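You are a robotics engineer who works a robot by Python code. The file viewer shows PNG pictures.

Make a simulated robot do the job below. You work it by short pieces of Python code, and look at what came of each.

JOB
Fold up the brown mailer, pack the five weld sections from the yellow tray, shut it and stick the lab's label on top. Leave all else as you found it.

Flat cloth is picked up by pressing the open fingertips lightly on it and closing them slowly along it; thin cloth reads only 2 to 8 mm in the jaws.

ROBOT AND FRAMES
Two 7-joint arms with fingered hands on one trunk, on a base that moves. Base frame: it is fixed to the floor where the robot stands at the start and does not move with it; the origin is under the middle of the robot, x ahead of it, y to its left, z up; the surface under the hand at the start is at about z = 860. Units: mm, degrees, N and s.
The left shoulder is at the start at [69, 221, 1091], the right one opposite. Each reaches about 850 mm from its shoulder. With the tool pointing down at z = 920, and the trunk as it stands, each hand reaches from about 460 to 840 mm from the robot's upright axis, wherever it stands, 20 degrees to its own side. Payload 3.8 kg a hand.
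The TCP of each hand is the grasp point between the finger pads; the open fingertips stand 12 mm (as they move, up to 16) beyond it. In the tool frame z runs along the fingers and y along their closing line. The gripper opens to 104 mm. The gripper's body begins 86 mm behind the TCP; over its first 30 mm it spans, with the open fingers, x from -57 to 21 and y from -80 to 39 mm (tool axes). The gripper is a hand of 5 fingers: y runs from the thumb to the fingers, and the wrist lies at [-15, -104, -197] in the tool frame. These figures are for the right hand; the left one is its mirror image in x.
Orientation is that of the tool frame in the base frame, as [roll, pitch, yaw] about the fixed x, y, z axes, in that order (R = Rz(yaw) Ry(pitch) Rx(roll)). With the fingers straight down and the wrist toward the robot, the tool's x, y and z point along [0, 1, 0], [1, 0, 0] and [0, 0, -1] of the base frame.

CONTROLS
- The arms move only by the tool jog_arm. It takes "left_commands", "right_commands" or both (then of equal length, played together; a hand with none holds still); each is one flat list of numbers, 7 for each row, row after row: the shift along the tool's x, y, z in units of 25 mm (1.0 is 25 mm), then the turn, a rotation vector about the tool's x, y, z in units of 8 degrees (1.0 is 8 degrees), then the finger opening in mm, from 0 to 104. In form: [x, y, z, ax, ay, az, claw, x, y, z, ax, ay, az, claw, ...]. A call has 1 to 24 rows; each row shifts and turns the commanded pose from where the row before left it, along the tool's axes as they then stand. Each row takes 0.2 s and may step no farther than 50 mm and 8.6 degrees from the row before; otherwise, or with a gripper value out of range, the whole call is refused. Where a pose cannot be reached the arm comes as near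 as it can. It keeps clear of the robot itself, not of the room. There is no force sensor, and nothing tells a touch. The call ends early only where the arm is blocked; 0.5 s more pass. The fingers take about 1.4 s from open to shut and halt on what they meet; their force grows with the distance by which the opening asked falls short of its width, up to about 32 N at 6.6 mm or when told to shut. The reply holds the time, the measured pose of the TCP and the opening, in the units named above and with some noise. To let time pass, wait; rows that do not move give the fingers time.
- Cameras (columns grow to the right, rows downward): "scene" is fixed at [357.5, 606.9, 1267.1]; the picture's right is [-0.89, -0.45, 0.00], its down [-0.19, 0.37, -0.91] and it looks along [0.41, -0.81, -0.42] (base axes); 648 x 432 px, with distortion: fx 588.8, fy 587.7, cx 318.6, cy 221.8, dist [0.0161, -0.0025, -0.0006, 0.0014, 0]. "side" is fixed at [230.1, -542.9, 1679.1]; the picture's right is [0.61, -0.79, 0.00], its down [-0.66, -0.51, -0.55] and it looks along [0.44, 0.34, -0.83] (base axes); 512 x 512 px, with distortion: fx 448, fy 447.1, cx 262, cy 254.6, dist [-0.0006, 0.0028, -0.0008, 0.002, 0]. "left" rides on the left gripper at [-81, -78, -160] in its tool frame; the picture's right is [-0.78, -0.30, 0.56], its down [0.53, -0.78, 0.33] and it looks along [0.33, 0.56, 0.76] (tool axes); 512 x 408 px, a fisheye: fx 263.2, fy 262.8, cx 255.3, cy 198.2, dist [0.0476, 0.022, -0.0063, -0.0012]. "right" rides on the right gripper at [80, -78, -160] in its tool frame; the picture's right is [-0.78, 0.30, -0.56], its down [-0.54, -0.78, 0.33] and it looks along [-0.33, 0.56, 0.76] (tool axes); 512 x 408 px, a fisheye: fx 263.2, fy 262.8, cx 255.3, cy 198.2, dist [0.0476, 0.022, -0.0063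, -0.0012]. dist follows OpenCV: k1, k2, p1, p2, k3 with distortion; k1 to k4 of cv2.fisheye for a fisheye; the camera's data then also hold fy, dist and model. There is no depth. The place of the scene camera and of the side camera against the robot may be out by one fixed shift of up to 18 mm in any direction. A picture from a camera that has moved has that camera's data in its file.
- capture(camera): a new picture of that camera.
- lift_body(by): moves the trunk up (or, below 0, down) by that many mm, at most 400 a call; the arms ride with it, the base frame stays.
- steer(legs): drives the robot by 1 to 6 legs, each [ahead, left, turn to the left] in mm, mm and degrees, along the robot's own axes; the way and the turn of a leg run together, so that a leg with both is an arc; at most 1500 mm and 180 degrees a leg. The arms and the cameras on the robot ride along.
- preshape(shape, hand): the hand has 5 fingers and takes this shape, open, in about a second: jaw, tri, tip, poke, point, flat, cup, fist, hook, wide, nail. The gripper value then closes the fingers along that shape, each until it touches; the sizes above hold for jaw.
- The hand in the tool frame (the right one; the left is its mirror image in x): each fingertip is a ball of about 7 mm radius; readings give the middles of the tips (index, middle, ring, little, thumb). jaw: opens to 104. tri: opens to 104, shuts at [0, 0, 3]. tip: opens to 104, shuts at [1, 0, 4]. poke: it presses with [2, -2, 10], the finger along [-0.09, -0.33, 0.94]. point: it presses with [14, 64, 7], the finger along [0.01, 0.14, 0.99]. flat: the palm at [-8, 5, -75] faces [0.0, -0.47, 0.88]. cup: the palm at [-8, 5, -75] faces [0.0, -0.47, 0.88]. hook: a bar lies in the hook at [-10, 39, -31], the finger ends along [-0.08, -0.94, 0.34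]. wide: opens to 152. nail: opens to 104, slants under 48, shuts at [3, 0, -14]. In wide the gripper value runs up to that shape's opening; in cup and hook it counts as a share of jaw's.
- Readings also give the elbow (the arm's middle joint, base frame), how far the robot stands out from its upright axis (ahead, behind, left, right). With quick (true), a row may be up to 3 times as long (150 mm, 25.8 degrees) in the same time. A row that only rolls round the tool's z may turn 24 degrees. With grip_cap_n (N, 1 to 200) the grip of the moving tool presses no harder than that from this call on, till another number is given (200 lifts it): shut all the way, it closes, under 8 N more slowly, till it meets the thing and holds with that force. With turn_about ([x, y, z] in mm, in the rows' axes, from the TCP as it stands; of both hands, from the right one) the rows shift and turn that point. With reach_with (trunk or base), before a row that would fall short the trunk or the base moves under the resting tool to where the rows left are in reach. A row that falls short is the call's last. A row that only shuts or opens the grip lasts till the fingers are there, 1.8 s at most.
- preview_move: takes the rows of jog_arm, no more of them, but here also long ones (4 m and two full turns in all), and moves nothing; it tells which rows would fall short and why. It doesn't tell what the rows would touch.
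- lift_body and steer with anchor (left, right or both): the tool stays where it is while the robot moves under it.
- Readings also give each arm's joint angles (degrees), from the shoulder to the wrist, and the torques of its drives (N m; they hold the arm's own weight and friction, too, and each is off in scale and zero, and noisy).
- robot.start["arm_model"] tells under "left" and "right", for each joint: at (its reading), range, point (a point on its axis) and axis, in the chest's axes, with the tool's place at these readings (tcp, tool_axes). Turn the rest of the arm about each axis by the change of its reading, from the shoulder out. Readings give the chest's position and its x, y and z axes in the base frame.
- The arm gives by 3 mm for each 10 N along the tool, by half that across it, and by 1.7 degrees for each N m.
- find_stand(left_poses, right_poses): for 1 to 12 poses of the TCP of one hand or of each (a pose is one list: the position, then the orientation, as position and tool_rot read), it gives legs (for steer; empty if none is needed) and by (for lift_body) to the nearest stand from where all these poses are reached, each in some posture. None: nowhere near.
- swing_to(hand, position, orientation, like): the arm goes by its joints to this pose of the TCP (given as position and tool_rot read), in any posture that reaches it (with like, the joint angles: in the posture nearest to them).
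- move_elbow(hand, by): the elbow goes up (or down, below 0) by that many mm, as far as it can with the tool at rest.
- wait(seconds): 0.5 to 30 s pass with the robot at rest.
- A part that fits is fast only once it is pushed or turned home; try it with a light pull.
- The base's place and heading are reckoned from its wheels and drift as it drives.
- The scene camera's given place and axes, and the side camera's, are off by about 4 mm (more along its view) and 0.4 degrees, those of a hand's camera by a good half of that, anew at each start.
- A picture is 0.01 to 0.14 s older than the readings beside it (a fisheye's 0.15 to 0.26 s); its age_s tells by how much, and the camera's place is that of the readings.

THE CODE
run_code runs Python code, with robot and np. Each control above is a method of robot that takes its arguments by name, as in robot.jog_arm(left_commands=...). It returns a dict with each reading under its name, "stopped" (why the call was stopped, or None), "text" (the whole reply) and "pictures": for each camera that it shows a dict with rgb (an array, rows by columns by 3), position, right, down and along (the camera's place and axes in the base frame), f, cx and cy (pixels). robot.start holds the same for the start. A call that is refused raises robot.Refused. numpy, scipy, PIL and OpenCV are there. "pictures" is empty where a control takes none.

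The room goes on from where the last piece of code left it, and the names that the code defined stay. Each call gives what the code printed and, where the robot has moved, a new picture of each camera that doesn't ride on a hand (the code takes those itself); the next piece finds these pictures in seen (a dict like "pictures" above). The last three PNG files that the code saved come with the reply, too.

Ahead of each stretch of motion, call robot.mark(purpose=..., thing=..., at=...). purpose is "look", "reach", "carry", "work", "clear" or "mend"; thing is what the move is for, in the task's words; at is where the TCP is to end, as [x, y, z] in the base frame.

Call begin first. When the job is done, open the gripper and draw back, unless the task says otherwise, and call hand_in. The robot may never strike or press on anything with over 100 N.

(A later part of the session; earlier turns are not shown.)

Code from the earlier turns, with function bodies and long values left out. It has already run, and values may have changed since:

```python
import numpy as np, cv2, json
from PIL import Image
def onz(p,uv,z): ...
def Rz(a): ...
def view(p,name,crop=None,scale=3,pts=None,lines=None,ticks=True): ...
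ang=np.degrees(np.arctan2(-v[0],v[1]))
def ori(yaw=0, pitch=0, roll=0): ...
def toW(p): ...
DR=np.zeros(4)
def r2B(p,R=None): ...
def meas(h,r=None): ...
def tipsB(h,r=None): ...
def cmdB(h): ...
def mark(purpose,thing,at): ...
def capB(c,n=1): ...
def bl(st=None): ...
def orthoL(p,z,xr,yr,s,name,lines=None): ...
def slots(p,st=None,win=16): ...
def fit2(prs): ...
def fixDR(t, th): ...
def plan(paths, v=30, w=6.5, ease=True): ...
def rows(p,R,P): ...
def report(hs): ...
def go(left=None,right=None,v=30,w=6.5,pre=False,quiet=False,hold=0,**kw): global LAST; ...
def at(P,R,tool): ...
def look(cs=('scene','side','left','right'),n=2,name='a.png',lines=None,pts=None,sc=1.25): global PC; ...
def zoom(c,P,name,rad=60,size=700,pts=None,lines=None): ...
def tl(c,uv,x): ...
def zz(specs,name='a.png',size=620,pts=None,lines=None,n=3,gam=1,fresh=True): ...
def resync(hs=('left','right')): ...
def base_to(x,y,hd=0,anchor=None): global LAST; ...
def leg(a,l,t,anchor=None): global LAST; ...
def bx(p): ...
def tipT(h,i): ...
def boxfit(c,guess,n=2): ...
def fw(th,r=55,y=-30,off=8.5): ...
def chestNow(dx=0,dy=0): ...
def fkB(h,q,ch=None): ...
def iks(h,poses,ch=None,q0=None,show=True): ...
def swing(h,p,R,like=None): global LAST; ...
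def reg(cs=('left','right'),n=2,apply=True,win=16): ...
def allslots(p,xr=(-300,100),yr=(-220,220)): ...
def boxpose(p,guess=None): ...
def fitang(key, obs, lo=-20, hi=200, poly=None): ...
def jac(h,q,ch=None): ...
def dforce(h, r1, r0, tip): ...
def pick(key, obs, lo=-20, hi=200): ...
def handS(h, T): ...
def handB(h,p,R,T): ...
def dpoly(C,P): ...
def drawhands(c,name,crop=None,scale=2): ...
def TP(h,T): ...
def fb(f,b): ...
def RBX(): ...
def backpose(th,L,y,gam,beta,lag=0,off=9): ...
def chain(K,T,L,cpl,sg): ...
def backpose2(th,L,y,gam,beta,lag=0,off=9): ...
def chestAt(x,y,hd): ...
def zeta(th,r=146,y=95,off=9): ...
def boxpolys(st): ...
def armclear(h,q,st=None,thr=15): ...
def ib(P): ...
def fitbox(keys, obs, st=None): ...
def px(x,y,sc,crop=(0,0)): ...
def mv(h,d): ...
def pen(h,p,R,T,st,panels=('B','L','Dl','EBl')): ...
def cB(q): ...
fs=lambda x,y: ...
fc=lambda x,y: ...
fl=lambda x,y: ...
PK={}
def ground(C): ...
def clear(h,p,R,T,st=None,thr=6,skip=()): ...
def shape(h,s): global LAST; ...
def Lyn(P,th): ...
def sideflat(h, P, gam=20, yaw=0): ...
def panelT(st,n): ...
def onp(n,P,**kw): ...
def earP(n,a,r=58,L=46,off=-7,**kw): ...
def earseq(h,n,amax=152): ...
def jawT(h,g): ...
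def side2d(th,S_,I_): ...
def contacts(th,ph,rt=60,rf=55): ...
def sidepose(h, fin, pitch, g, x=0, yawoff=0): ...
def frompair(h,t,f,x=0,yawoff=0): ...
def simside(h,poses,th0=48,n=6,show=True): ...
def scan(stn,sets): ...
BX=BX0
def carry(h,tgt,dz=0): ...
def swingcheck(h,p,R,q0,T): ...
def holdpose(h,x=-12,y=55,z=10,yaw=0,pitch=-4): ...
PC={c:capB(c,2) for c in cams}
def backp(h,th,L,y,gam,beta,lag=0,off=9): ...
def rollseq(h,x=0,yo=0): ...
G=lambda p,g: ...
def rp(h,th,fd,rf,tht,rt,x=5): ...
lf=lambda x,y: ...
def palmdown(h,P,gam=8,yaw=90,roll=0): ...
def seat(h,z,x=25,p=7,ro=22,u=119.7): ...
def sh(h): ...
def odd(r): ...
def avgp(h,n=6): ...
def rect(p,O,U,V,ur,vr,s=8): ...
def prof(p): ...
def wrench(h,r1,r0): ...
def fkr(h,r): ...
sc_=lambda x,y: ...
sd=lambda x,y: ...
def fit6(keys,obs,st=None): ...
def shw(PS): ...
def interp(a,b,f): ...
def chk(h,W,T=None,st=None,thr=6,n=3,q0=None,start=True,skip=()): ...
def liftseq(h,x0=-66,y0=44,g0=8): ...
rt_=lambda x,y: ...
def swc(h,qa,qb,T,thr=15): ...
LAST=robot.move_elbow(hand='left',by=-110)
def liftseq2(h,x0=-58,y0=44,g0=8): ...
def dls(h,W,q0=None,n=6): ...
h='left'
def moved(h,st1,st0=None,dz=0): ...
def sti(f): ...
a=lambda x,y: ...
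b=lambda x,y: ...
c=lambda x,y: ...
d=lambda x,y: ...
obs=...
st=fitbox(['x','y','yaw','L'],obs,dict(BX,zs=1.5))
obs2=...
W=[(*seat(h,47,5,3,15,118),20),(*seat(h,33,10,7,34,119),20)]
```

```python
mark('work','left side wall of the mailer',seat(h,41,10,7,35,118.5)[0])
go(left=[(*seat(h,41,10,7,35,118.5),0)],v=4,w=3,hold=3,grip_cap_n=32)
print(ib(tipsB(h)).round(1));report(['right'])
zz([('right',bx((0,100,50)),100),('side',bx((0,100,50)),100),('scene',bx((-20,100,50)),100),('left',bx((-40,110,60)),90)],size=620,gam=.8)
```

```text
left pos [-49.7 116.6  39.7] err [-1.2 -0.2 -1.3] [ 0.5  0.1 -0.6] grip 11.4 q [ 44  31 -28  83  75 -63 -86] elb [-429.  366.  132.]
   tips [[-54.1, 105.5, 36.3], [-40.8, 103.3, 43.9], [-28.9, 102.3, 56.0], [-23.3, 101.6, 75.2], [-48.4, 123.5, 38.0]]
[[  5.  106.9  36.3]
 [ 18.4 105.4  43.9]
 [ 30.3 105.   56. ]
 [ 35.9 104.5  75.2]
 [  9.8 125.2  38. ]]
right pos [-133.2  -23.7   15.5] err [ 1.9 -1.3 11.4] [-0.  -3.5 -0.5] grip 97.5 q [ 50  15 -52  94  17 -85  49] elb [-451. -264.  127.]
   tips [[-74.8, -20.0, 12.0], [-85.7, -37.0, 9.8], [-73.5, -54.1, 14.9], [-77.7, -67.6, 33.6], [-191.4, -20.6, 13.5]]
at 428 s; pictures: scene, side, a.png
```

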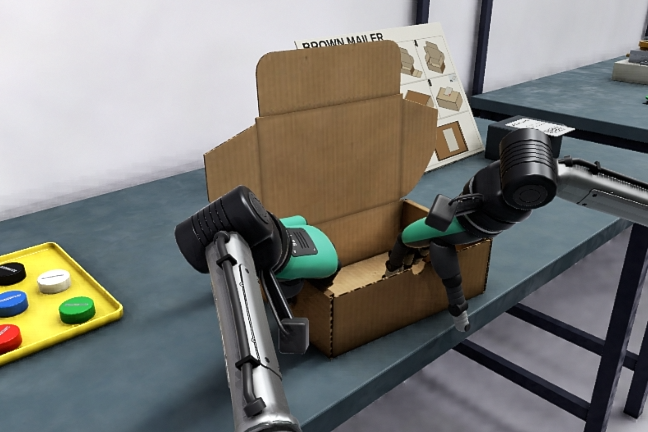

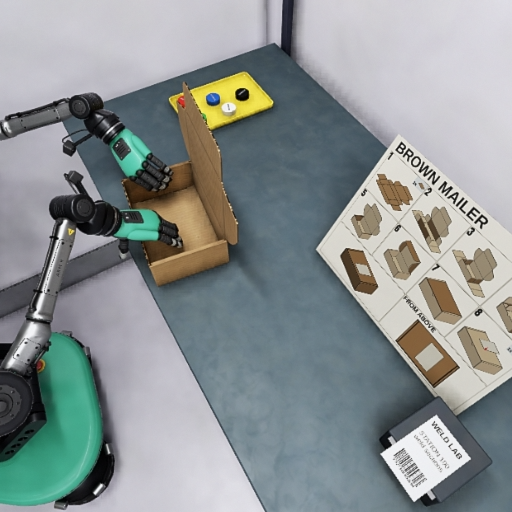

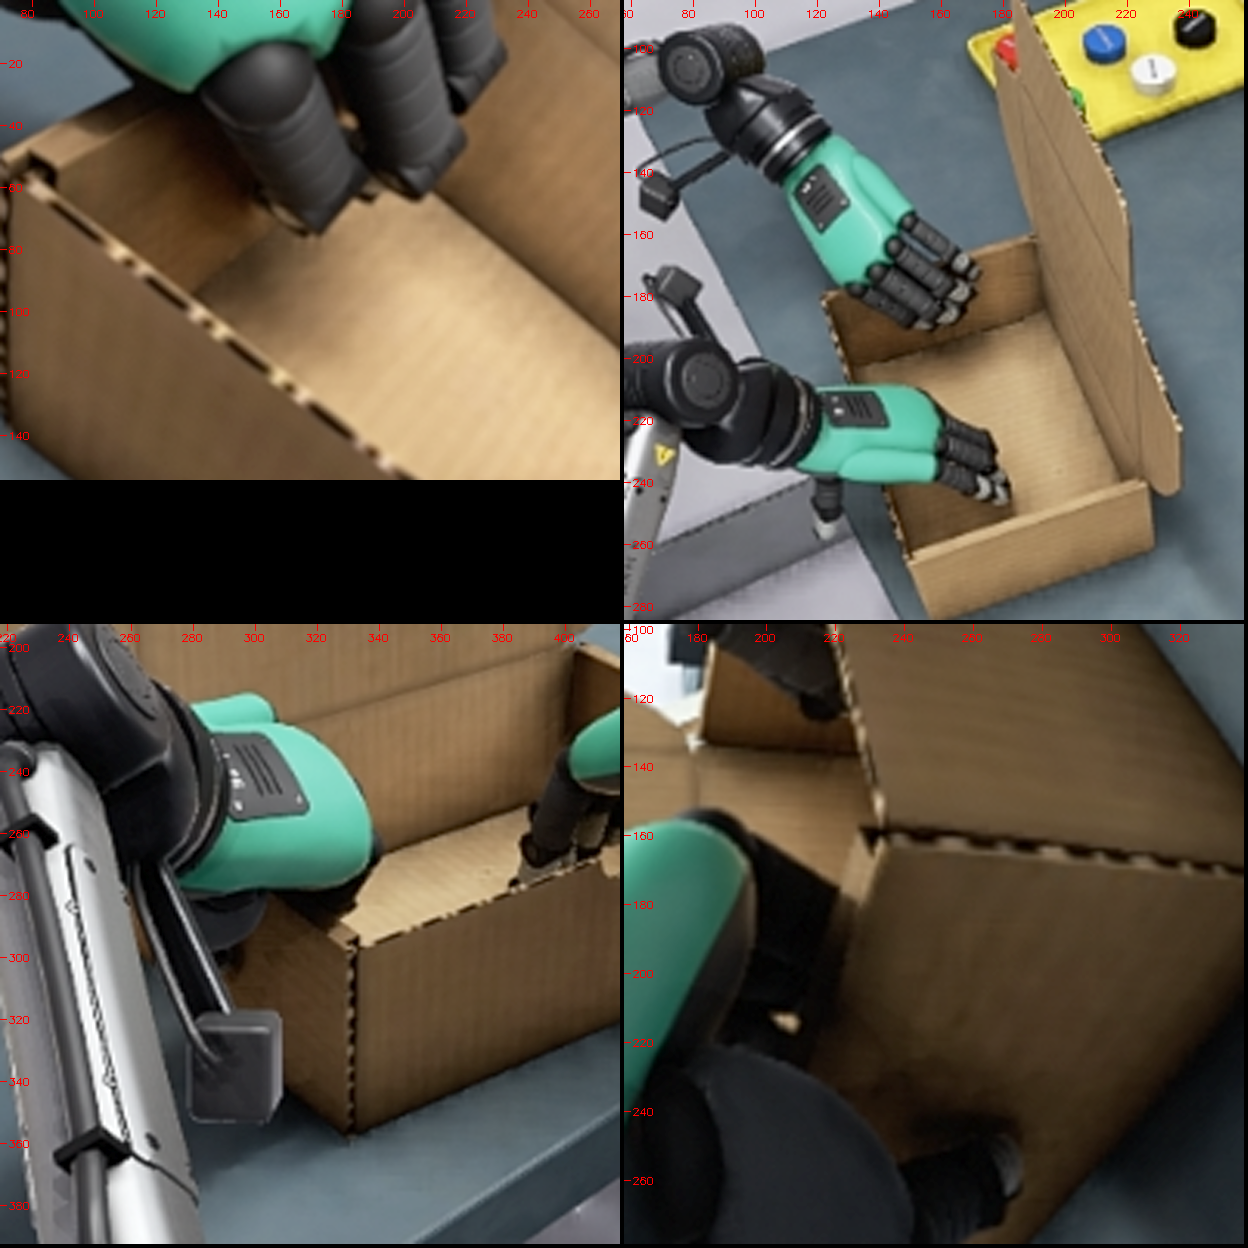

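```python
p0,R_=cmdB(h);r0=avgp if False else None
def down(z): return (np.array([p0[0]-.8,p0[1]-.5,z]),R_,0)
mark('work','left side wall of the mailer',down(12)[0])
go(left=[down(12)],v=5,hold=2,grip_cap_n=14)
print(ib(tipsB(h)).round(1));report(['right'])
zz([('right',bx((0,100,50)),100),('side',bx((0,100,50)),100),('scene',bx((-20,100,50)),100),('left',bx((-40,110,60)),90)],size=620,gam=.8)
```

```text
left pos [-50.1 115.3  26.9] err [-0.8 -1.1 14.9] [-0.3 -1.1 -0.1] grip 13.7 q [ 42  30 -27  82  75 -60 -89] elb [-436.  367.  125.]
   tips [[-54.3, 104.0, 23.6], [-42.3, 101.6, 31.2], [-29.0, 102.5, 45.0], [-24.8, 101.7, 63.6], [-46.1, 123.2, 26.7]]
[[  4.9 105.4  23.6]
 [ 17.  103.6  31.2]
 [ 30.2 105.2  45. ]
 [ 34.5 104.6  63.6]
 [ 12.1 124.9  26.7]]
right pos [-136.9  -21.4   13.7] err [-1.8  1.1  9.6] [ 0.  -3.3 -0.2] grip 102.0 q [ 50  15 -53  94  17 -85  49] elb [-456. -266.  127.]
   tips [[-78.5, -17.3, 10.0], [-76.8, -34.2, 9.5], [-77.0, -51.4, 12.9], [-81.1, -64.9, 31.6], [-195.2, -18.6, 11.9]]
at 430 s; pictures: scene, side, a.png
```

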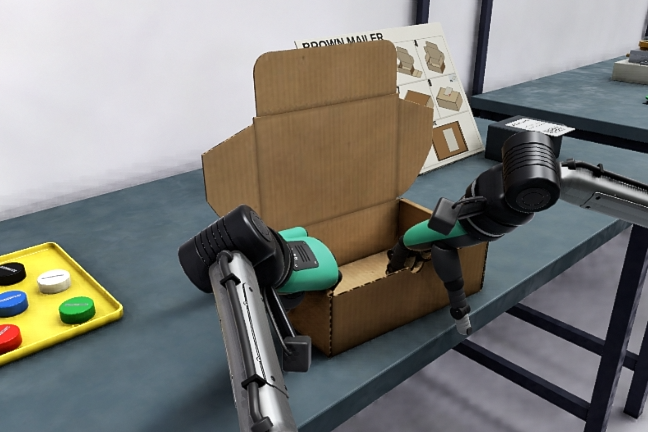

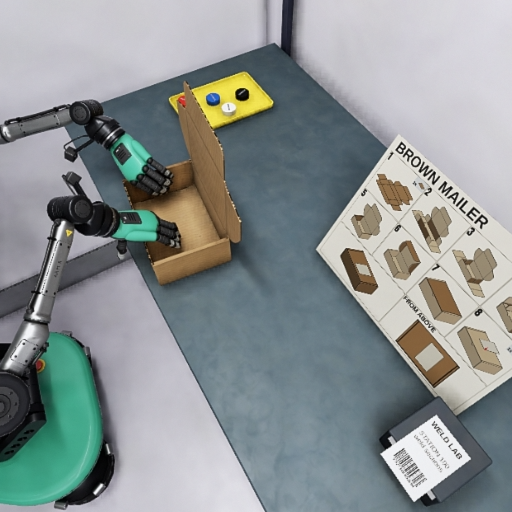

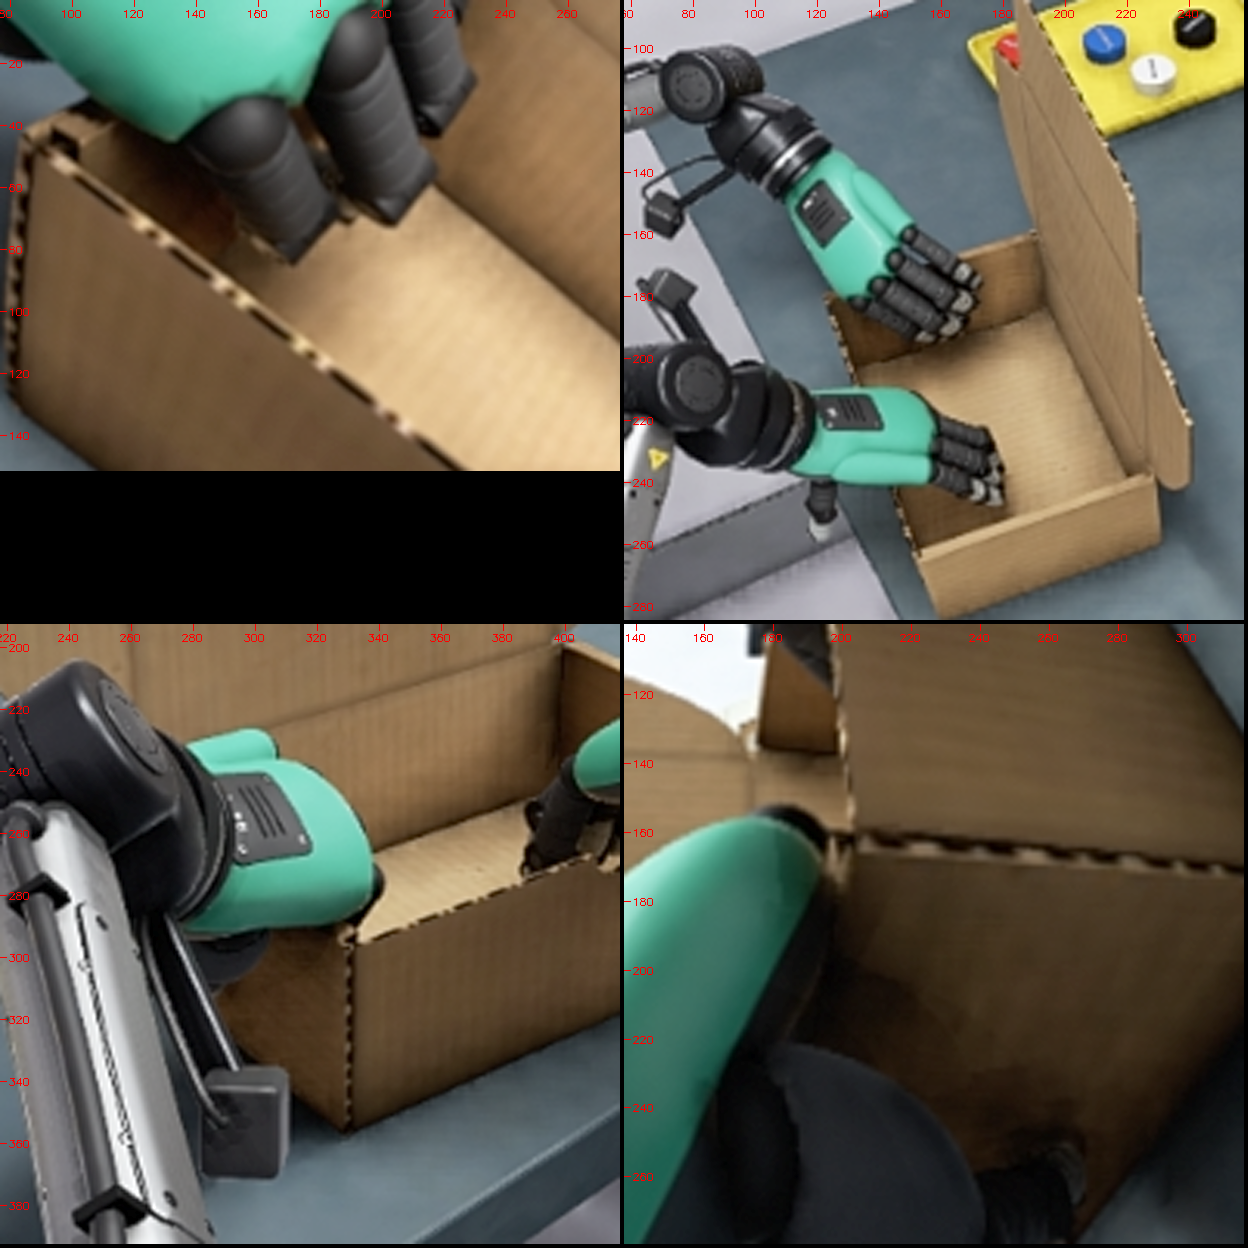

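```python
go(left=[down(12)],v=5,hold=3,grip_cap_n=32)
print(ib(tipsB(h)).round(1));report(['right'])
zz([('right',bx((-40,110,60)),60),('side',bx((20,110,50)),75),('scene',bx((-60,115,60)),60),('left',bx((-60,115,70)),50)],size=620,gam=.75)
```

```text
left pos [-50.  115.5  26.8] err [-0.6 -0.9 14.8] [-0.1 -1.1 -0.2] grip 9.4 q [ 42  30 -27  82  75 -61 -89] elb [-436.  363.  126.]
   tips [[-53.8, 105.4, 23.0], [-39.2, 103.8, 32.5], [-29.7, 102.4, 45.1], [-24.7, 101.7, 63.5], [-46.7, 123.1, 27.2]]
[[  5.3 106.8  23. ]
 [ 19.9 106.   32.5]
 [ 29.5 105.   45.1]
 [ 34.6 104.6  63.5]
 [ 11.5 124.8  27.2]]
right pos [-136.7  -21.4   15. ] err [-1.6  1.  10.9] [ 0.  -3.4 -0.1] grip 102.0 q [ 50  15 -53  94  17 -85  49] elb [-454. -267.  128.]
   tips [[-78.3, -17.3, 11.4], [-76.7, -34.0, 10.9], [-76.8, -51.3, 14.3], [-80.8, -64.8, 33.0], [-194.9, -18.7, 13.1]]
at 432 s; pictures: scene, side, a.png
```

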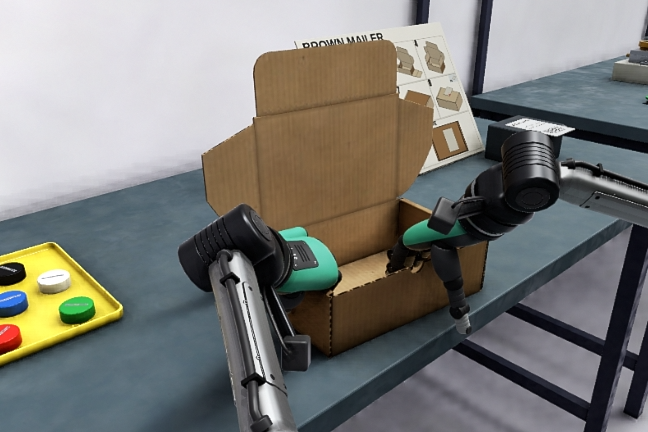

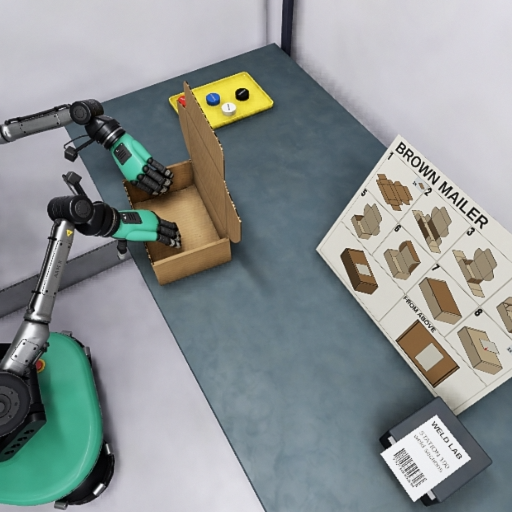

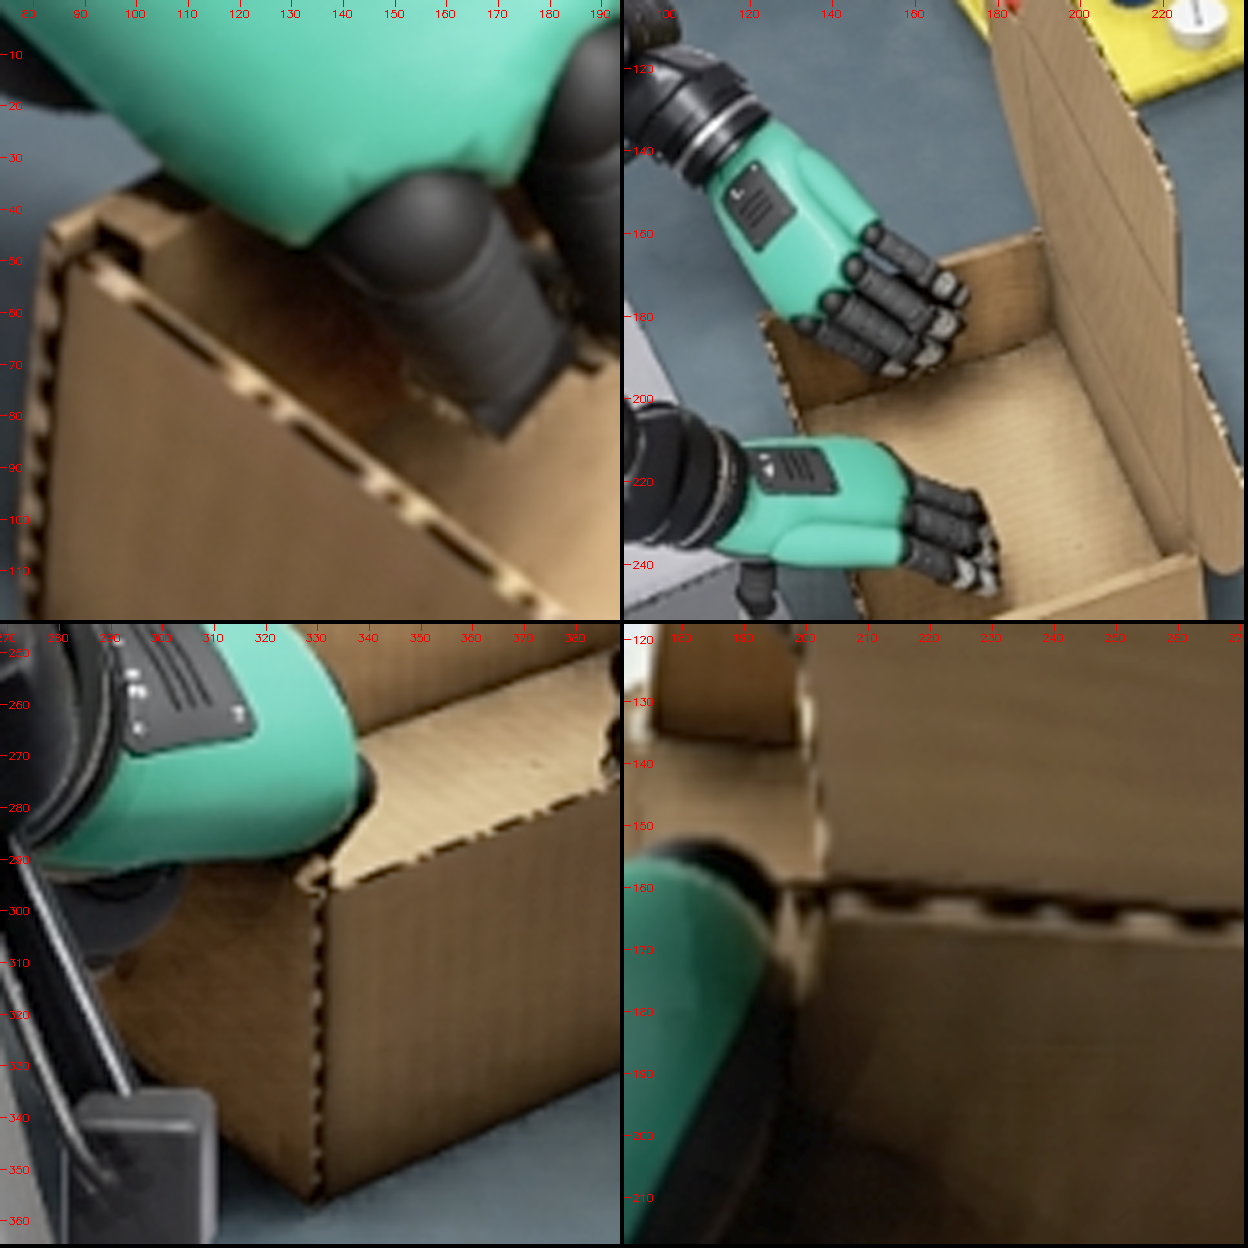

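```python
mark('work','left side wall of the mailer',down(1)[0])
go(left=[down(1)],v=4,hold=2,grip_cap_n=12)
print(ib(tipsB(h)).round(1));report(['right'])
zz([('right',bx((-40,110,60)),60),('side',bx((20,110,50)),75),('scene',bx((-60,115,60)),60),('left',bx((-60,115,70)),50)],size=620,gam=.75)
```

```text
left pos [-49.9 115.4  21.4] err [-0.6 -1.  20.4] [-0.2 -0.4  0.6] grip 12.9 q [ 42  30 -28  81  74 -60 -88] elb [-438.  364.  127.]
   tips [[-55.3, 104.2, 17.4], [-41.0, 104.4, 27.4], [-28.6, 102.8, 38.6], [-23.4, 102.9, 56.9], [-44.8, 123.8, 23.3]]
[[  3.9 105.5  17.4]
 [ 18.1 106.4  27.4]
 [ 30.6 105.5  38.6]
 [ 35.8 105.9  56.9]
 [ 13.3 125.6  23.3]]
right pos [-136.9  -21.6   15.2] err [-1.8  0.8 11.1] [ 0.1 -3.4  0. ] grip 102.0 q [ 50  15 -53  94  17 -85  48] elb [-454. -267.  128.]
   tips [[-78.5, -17.4, 11.6], [-76.9, -34.1, 11.1], [-76.9, -51.4, 14.5], [-81.0, -65.0, 33.2], [-195.2, -19.0, 13.3]]
at 433 s; pictures: scene, side, a.png
```

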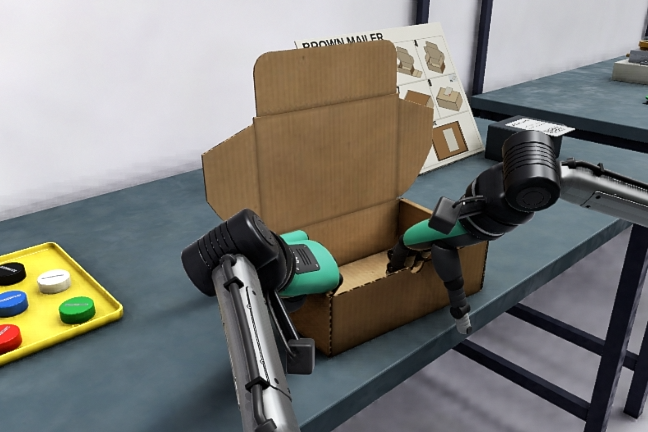

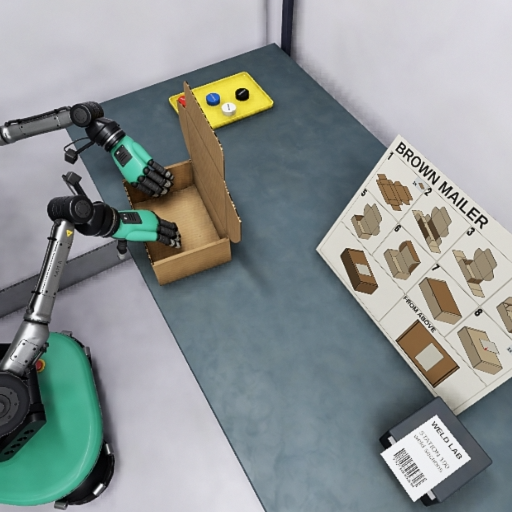

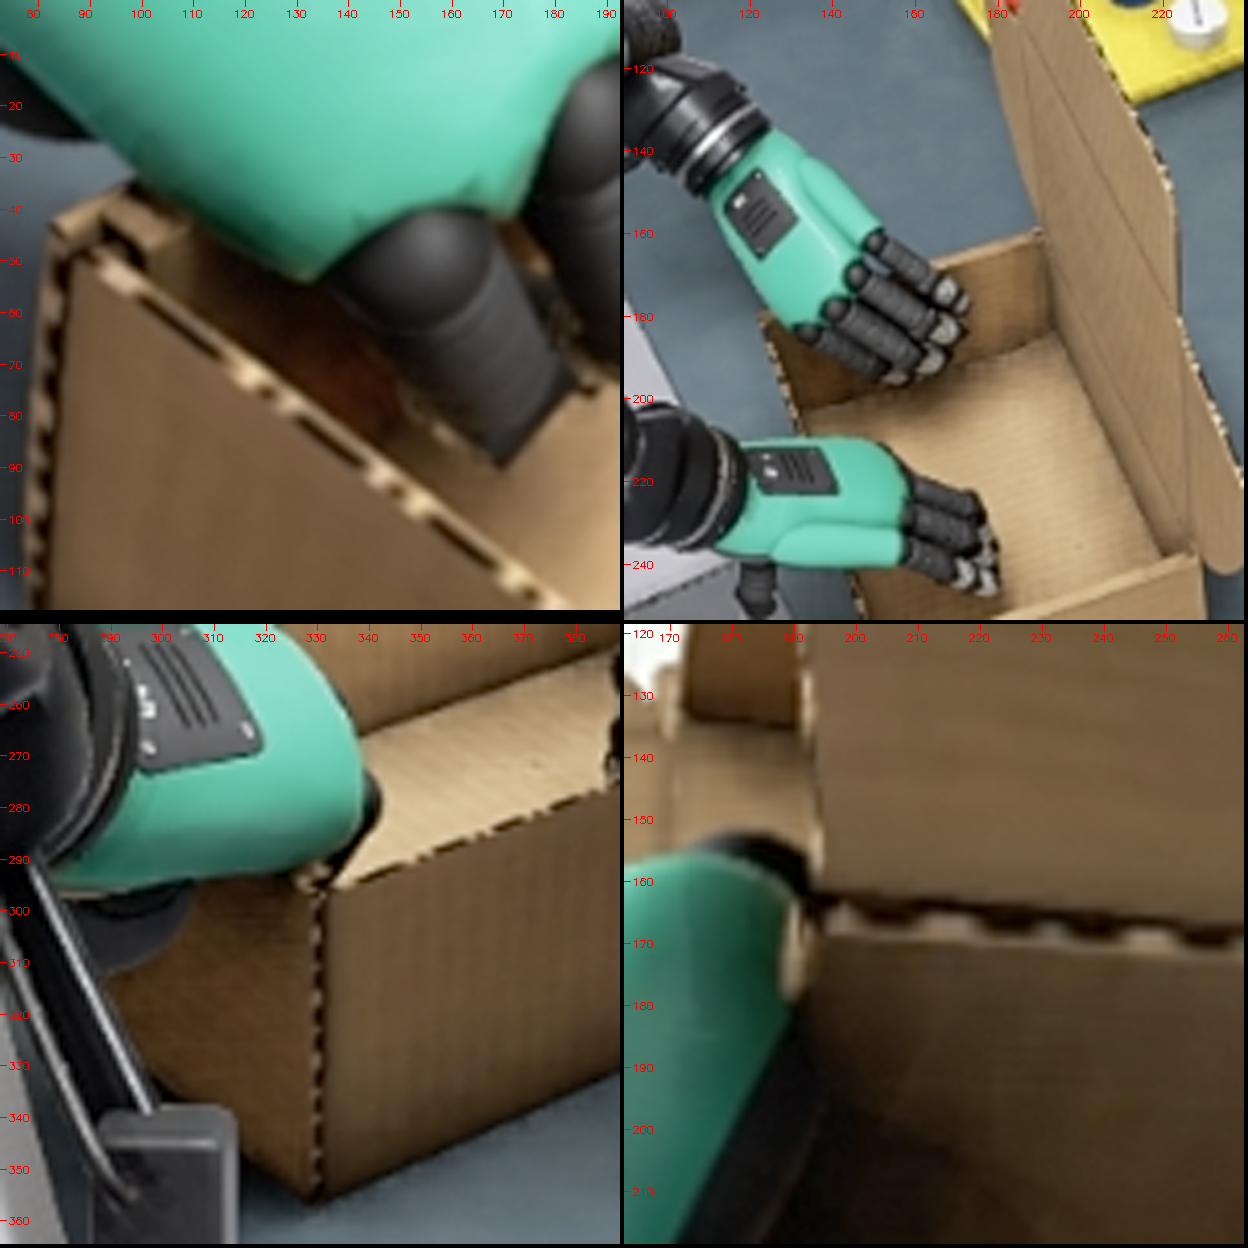

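```python
PC['side']=capB('side',6);PC['right']=capB('right',6);PC['scene']=capB('scene',6)
view(G(PC['side'],.75),'a.png',(110,150,250,300),7)
view(G(PC['right'],.7),'b.png',(70,25,130,75),14)
```

```text
at 433 s; pictures: a.png, b.png
```

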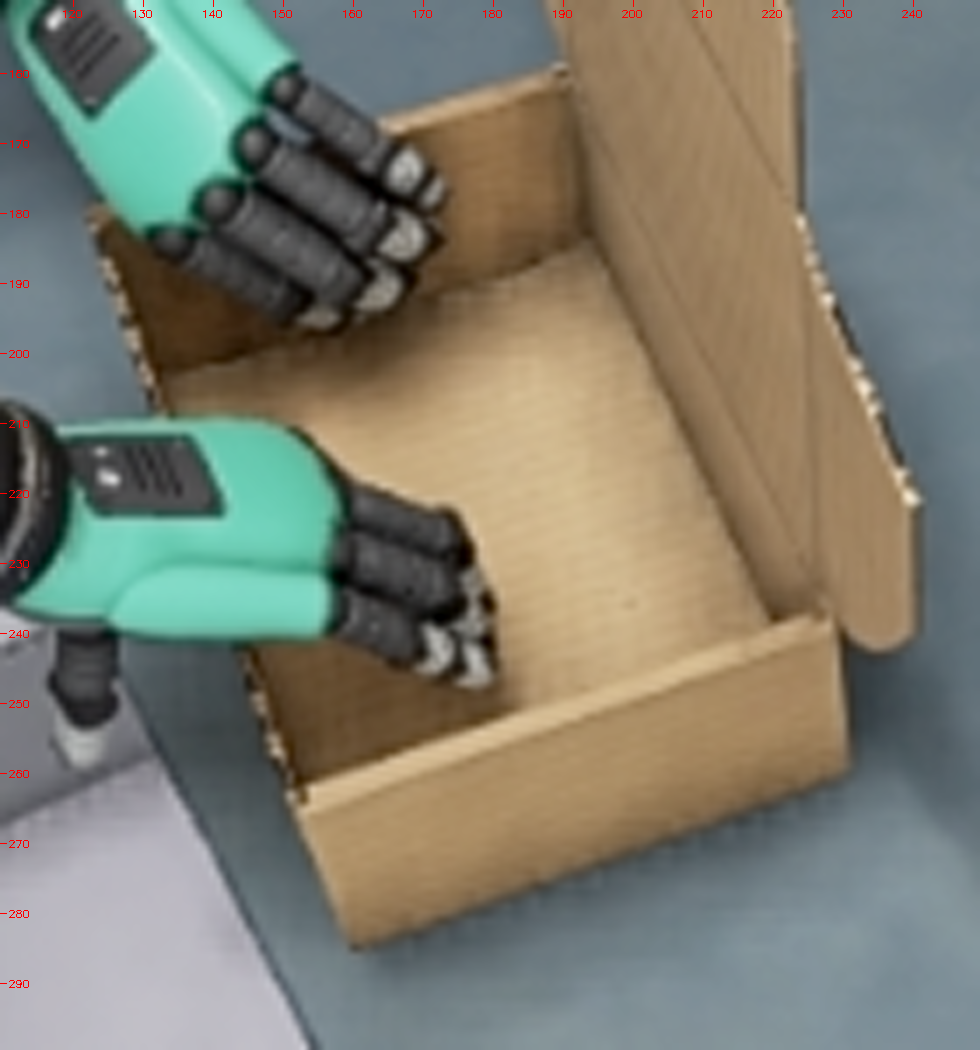

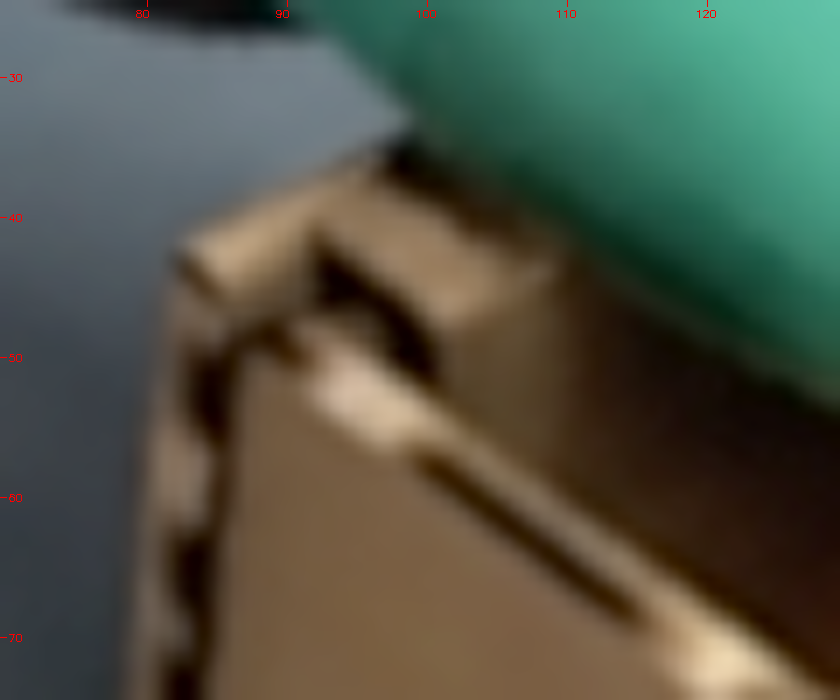

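```python
mark('clear','left side wall of the mailer',down(40)[0])
go(left=[(*down(10)[:2],30),(*down(42)[:2],44)],v=7,hold=2,grip_cap_n=200)
print(ib(tipsB(h)).round(1));report(['right'])
zz([('right',bx((-20,110,50)),90),('side',bx((0,110,50)),90),('scene',bx((-60,115,60)),80),('left',bx((-60,115,70)),80)],size=620,gam=.75)
```

```text
left pos [-49.3 115.3  41.6] err [-0.  -1.1 -0.4] [-0.1  0.   0.1] grip 44.6 q [ 43  31 -27  83  75 -62 -86] elb [-434.  368.  130.]
   tips [[-55.4, 85.6, 38.5], [-41.3, 85.6, 48.3], [-29.7, 85.7, 59.9], [-25.2, 85.1, 78.2], [-44.5, 144.2, 36.2]]
[[  4.7  87.   38.5]
 [ 18.8  87.7  48.3]
 [ 30.3  88.4  59.9]
 [ 34.9  88.   78.2]
 [ 12.6 146.   36.2]]
right pos [-134.5  -21.2   15.3] err [ 0.6  1.2 11.2] [ 0.  -3.4 -0.1] grip 101.4 q [ 50  15 -53  94  17 -85  49] elb [-454. -267.  128.]
   tips [[-76.1, -17.1, 11.7], [-76.8, -34.7, 11.4], [-74.5, -51.1, 14.6], [-78.6, -64.7, 33.3], [-192.7, -18.5, 13.4]]
at 436 s; pictures: scene, side, a.png
```

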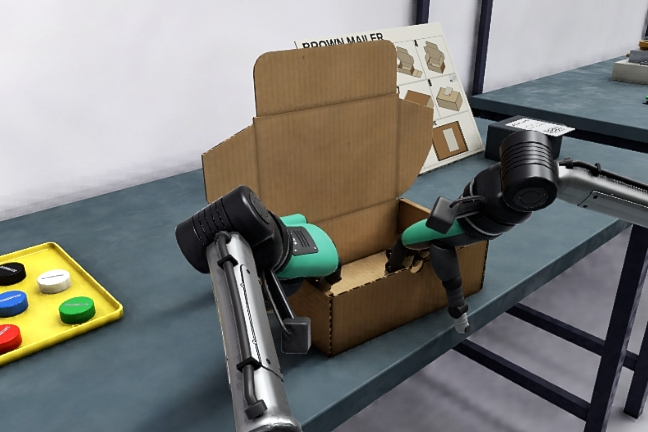

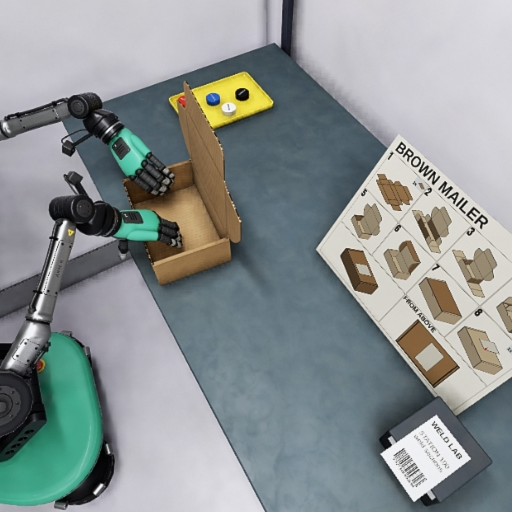

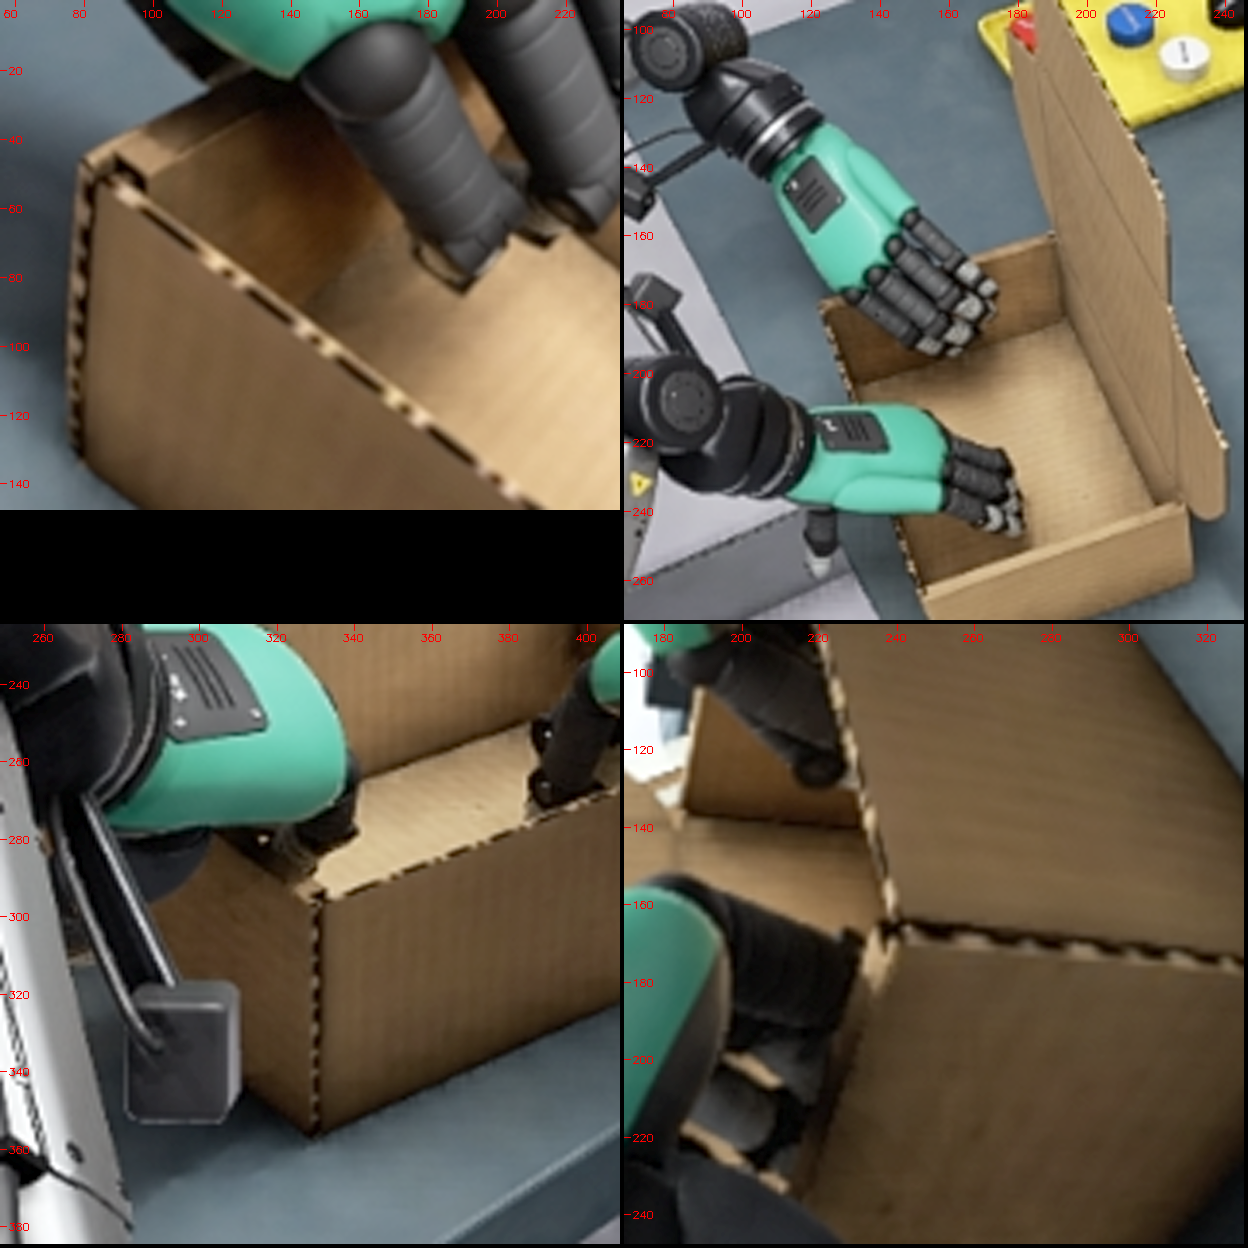

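```python
b=lambda x,y:px(x,y,7,(110,150))
obs=[('side',b(356,950),'Or',0),('side',b(849,765),'Or',3),('side',b(298,812),'Or',1),('side',b(835,625),'Or',2),('side',b(88,215),'Ol',1),('side',b(800,222),'L',1),('side',b(915,497),'Dr',5)]
st=fitbox(['x','y','yaw','L'],obs,dict(BX,zs=1.5))
BX.update({k:st[k] for k in('x','y','yaw','L')},Ol=90,Sl=90,Il=90,EFl=90,EBl=90)
print(PK);print(DR, LAST['robot x, y, heading'],r2B(np.r_[LAST['robot x, y, heading'][:2],860]))
for g in(104,70,55,39,20): print(g,jawT('left',g).round(1).tolist())
```

```text
{'x': -60.8, 'y': -3.7, 'yaw': -4.4, 'L': -3.1} res [-0.  -0.4 -0.1  0.2  0.8 -0.2 -0.3 -0.4 -0.6 -0.   0.9  0.5 -0.8  0.3]
{'green': array([131.06469628, 307.45773059,  19.14296966]), 'white': array([219.33339303, 306.5166364 ,  19.14296966]), 'red': array([125.79707149, 393.80930788,  19.14296966]), 'blue': array([199.19934052, 366.29822718,  19.14296966]), 'black': array([280.75180732, 347.07575953,  19.14296966])}
[ -3.14868017 -10.5261207    0.          -0.85160515] [50.9, 268.4, -27.9] [-678.48149331   31.51993555    0.        ]
104 [[-6.0, 58.3, 3.2], [11.0, 59.0, 4.0], [28.0, 60.0, -0.0], [42.5, 57.0, -19.0], [-0.0, -58.5, 2.0]]
70 [[-6.0, 41.5, 6.0], [11.0, 42.0, 6.6], [27.7, 43.0, 2.6], [42.3, 41.6, -14.1], [-0.0, -42.0, 2.3]]
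55 [[-6.0, 34.1, 6.6], [11.0, 34.5, 7.0], [27.5, 35.5, 3.0], [42.3, 34.9, -12.7], [-0.0, -34.7, 2.5]]
39 [[-6.0, 26.2, 6.5], [11.0, 26.5, 6.8], [27.4, 27.5, 2.8], [42.2, 27.6, -11.9], [-0.0, -26.9, 2.6]]
20 [[-6.0, 16.9, 5.6], [11.0, 17.0, 5.7], [27.2, 18.0, 1.7], [42.1, 19.0, -11.6], [-0.0, -17.7, 2.8]]
at 436 s; pictures: none, as the robot has not moved
```

```python
print(r2B(np.array([0,0,860.])))
p=PC['side']
for uv in((106,415),(112,440),(108,462),(90,490),(75,338),(98,370)):
    print(uv,[onz(p,uv,z).round().tolist() for z in(-780,-620)])
def pick(P,yaw,pitch=0,z=15): return (np.array([P[0],P[1],z]),ori(yaw,pitch))
for stn in((-540,110,0),(-540,130,5),(-520,120,5),(-560,150,5),(-500,100,5)):
    scan(stn,[('tray','left',[pick(PK[k],0) for k in('green','white','red','blue','black')]),('tray10','left',[pick(PK[k],0,10) for k in('green','white','red','blue','black')]),('box','left',[pick(bx((x,y,0)),yw) for x,y,yw in((-10,-60,-50),(-10,0,-50),(-10,60,-50))])])
look(('side','left','right'))
```

```text
[-622.13299298 -235.78927962    0.        ]
(106, 415) [[[-473.0, -30.0, -780.0]], [[-444.0, -90.0, -620.0]]]
(112, 440) [[[-481.0, -119.0, -780.0]], [[-451.0, -170.0, -620.0]]]
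(108, 462) [[[-514.0, -178.0, -780.0]], [[-481.0, -223.0, -620.0]]]
(90, 490) [[[-590.0, -230.0, -780.0]], [[-549.0, -270.0, -620.0]]]
(75, 338) [[[-489.0, 303.0, -780.0]], [[-459.0, 210.0, -620.0]]]
(98, 370) [[[-449.0, 139.0, -780.0]], [[-423.0, 62.0, -620.0]]]
(-540, 110, 0)
   tray e55 q4 4..69 q6 -65 elbz 181
   tray10 e33 q4 10..78 q6 -58 elbz 131
   box e0 q4 86..101 q6 -66 elbz 160
(-540, 130, 5)
   tray e67 q4 4..61 q6 -64 elbz 186
   tray10 e48 q4 10..73 q6 -57 elbz 137
   box e0 q4 77..94 q6 -62 elbz 177
(-520, 120, 5)
   tray e57 q4 4..69 q6 -66 elbz 175
   tray10 e32 q4 10..79 q6 -60 elbz 125
   box e0 q4 83..100 q6 -62 elbz 186
(-560, 150, 5)
   tray e84 q4 4..51 q6 -61 elbz 199
   tray10 e65 q4 4..64 q6 -56 elbz 169
   box e0 q4 67..86 q6 -62 elbz 178
(-500, 100, 5)
   tray e37 q4 10..76 q6 -70 elbz 140
   tray10 e16 q4 10..85 q6 -60 elbz 131
   box e0 q4 92..106 q6 -68 elbz 152
at 436 s; pictures: a.png
```

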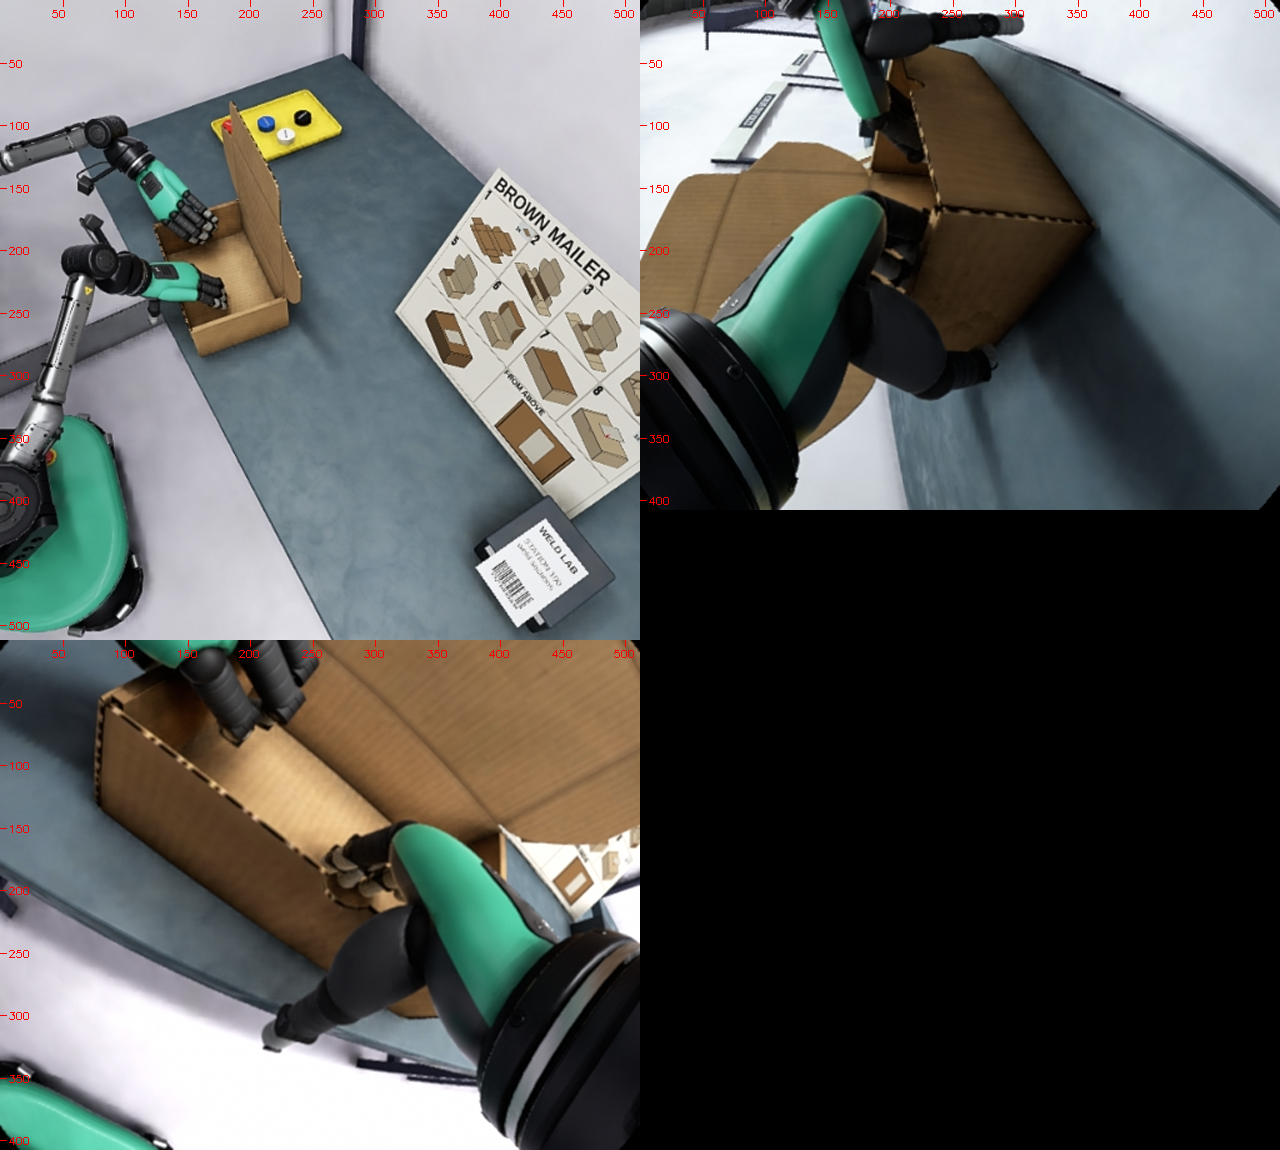

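```python
for stn in((-500,110,-10),(-490,130,-10),(-480,120,-5),(-500,140,-15),(-480,140,-15)):
    scan(stn,[('tray8','left',[pick(PK[k],0,8) for k in('green','white','red','blue','black')]),('tray15','left',[pick(PK[k],0,15) for k in('green','white','red','blue','black')]),('box','left',[pick(bx((x,y,0)),yw,5) for x,y,yw in((-10,-60,-50),(-10,0,-50),(-10,60,-50))])])
def zt(name='a.png'):
    ims=[]
    for c in('scene','side'):
        im,u,v=rect(PC[c],np.array([0,0,19.]),[0,-1,0],[1,0,0],(-460,-240),(70,360),3);ims.append(im)
    Image.fromarray(np.concatenate(ims,1).astype(np.uint8)).save(name)
```

```text
(-500, 110, -10)
   tray8 e0 q4 46..99 q6 -63 elbz 157
   tray15 e0 q4 55..103 q6 -57 elbz 153
   box e0 q4 106..121 q6 -69 elbz 123
(-490, 130, -10)
   tray8 e0 q4 52..101 q6 -66 elbz 153
   tray15 e0 q4 60..105 q6 -60 elbz 150
   box e0 q4 104..120 q6 -70 elbz 118
(-480, 120, -5)
   tray8 e0 q4 47..99 q6 -66 elbz 149
   tray15 e0 q4 56..103 q6 -60 elbz 138
   box e0 q4 104..119 q6 -69 elbz 120
(-500, 140, -15)
   tray8 e0 q4 56..103 q6 -65 elbz 160
   tray15 e0 q4 63..107 q6 -60 elbz 154
   box e0 q4 105..121 q6 -70 elbz 126
(-480, 140, -15)
   tray8 e0 q4 64..108 q6 -66 elbz 157
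   tray15 e0 q4 71..112 q6 -61 elbz 150
   box e0 q4 108..125 q6 -70 elbz 150
at 436 s; pictures: none, as the robot has not moved
```

```python
def standNow():
    b=r2B([*LAST['robot x, y, heading'][:2],860]);return (b[0],b[1],LAST['robot x, y, heading'][2]-ang+DR[3])
def predrive(pose,stn):
    s0=standNow();M=Rz(s0[2]-stn[2]);return M@(pose[0]-[stn[0],stn[1],0])+[s0[0],s0[1],0],M@pose[1]
STN=(-505,125,-12);print(standNow())
Lp=(np.array([112,322,105.]),ori(-40,6));Rp=(np.array([-140,-255,150.]),ori(10,20))
Lq=predrive(Lp,STN);Rq=predrive(Rp,STN);print(Lq[0],Rq[0])
p0,R_=cmdB('left');pr,Rr=cmdB('right')
Wl=[(p0+[-22,0,68],R_,56),(np.array([-78,175,125.]),interp((p0,R_,0),(*Lq,0),.4)[1],60),(*Lq,60)]
Wr=[(pr+[-4,0,62],Rr,104),(pr+[-25,-12,125],interp((pr,Rr,0),(*Rq,0),.15)[1],104),(*Rq,104)]
chk('left',Wl);chk('right',Wr)
go(left=Wl,right=Wr,pre=True)
# during the drive
for f in np.linspace(0,1,6):
    for h,a,b_ in(('left',Lq,Lp),('right',Rq,Rp)):
        p,R=interp((*a,0),(*b_,0),f);print(round(f,1),h,clear(h,p,R,jawT(h,104),None,35))
```

```text
(np.float64(-678.481493310812), np.float64(31.519935546743778), np.float64(-5.25819871452967))
[-88.87475717 299.59062902 105.        ] [-271.39515976 -303.00318329  150.        ]
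0 e0 [46, 34, -25, 93, 75, -68, -76] []
1 e0 [42, 39, -20, 98, 68, -70, -47] []
2 e0 [36, 47, -9, 96, 64, -75, -15] []
0 e0 [55, 13, -49, 94, 22, -94, 46] []
1 e0 [57, 17, -46, 105, 26, -99, 45] []
2 e0 [0, 35, 26, 135, 59, -76, -7] []
18 rows; every row is in reach
left fingertips at the last pose, as now bent (base frame): [[710.0, 261.0, 964.0], [724.0, 271.0, 965.0], [738.0, 281.0, 968.0], [750.0, 288.0, 981.0], [682.0, 313.0, 959.0]]
right fingertips at the last pose, as now bent (base frame): [[351.0, -197.0, 1023.0], [349.0, -214.0, 1023.0], [348.0, -231.0, 1027.0], [337.0, -245.0, 1044.0], [241.0, -190.0, 983.0]]
0.0 left 
0.0 right 
0.2 left 
0.2 right 
0.4 left 
0.4 right 
0.6 left 
0.6 right 
0.8 left 
0.8 right 
1.0 left 
1.0 right
at 436 s; pictures: scene, side
```

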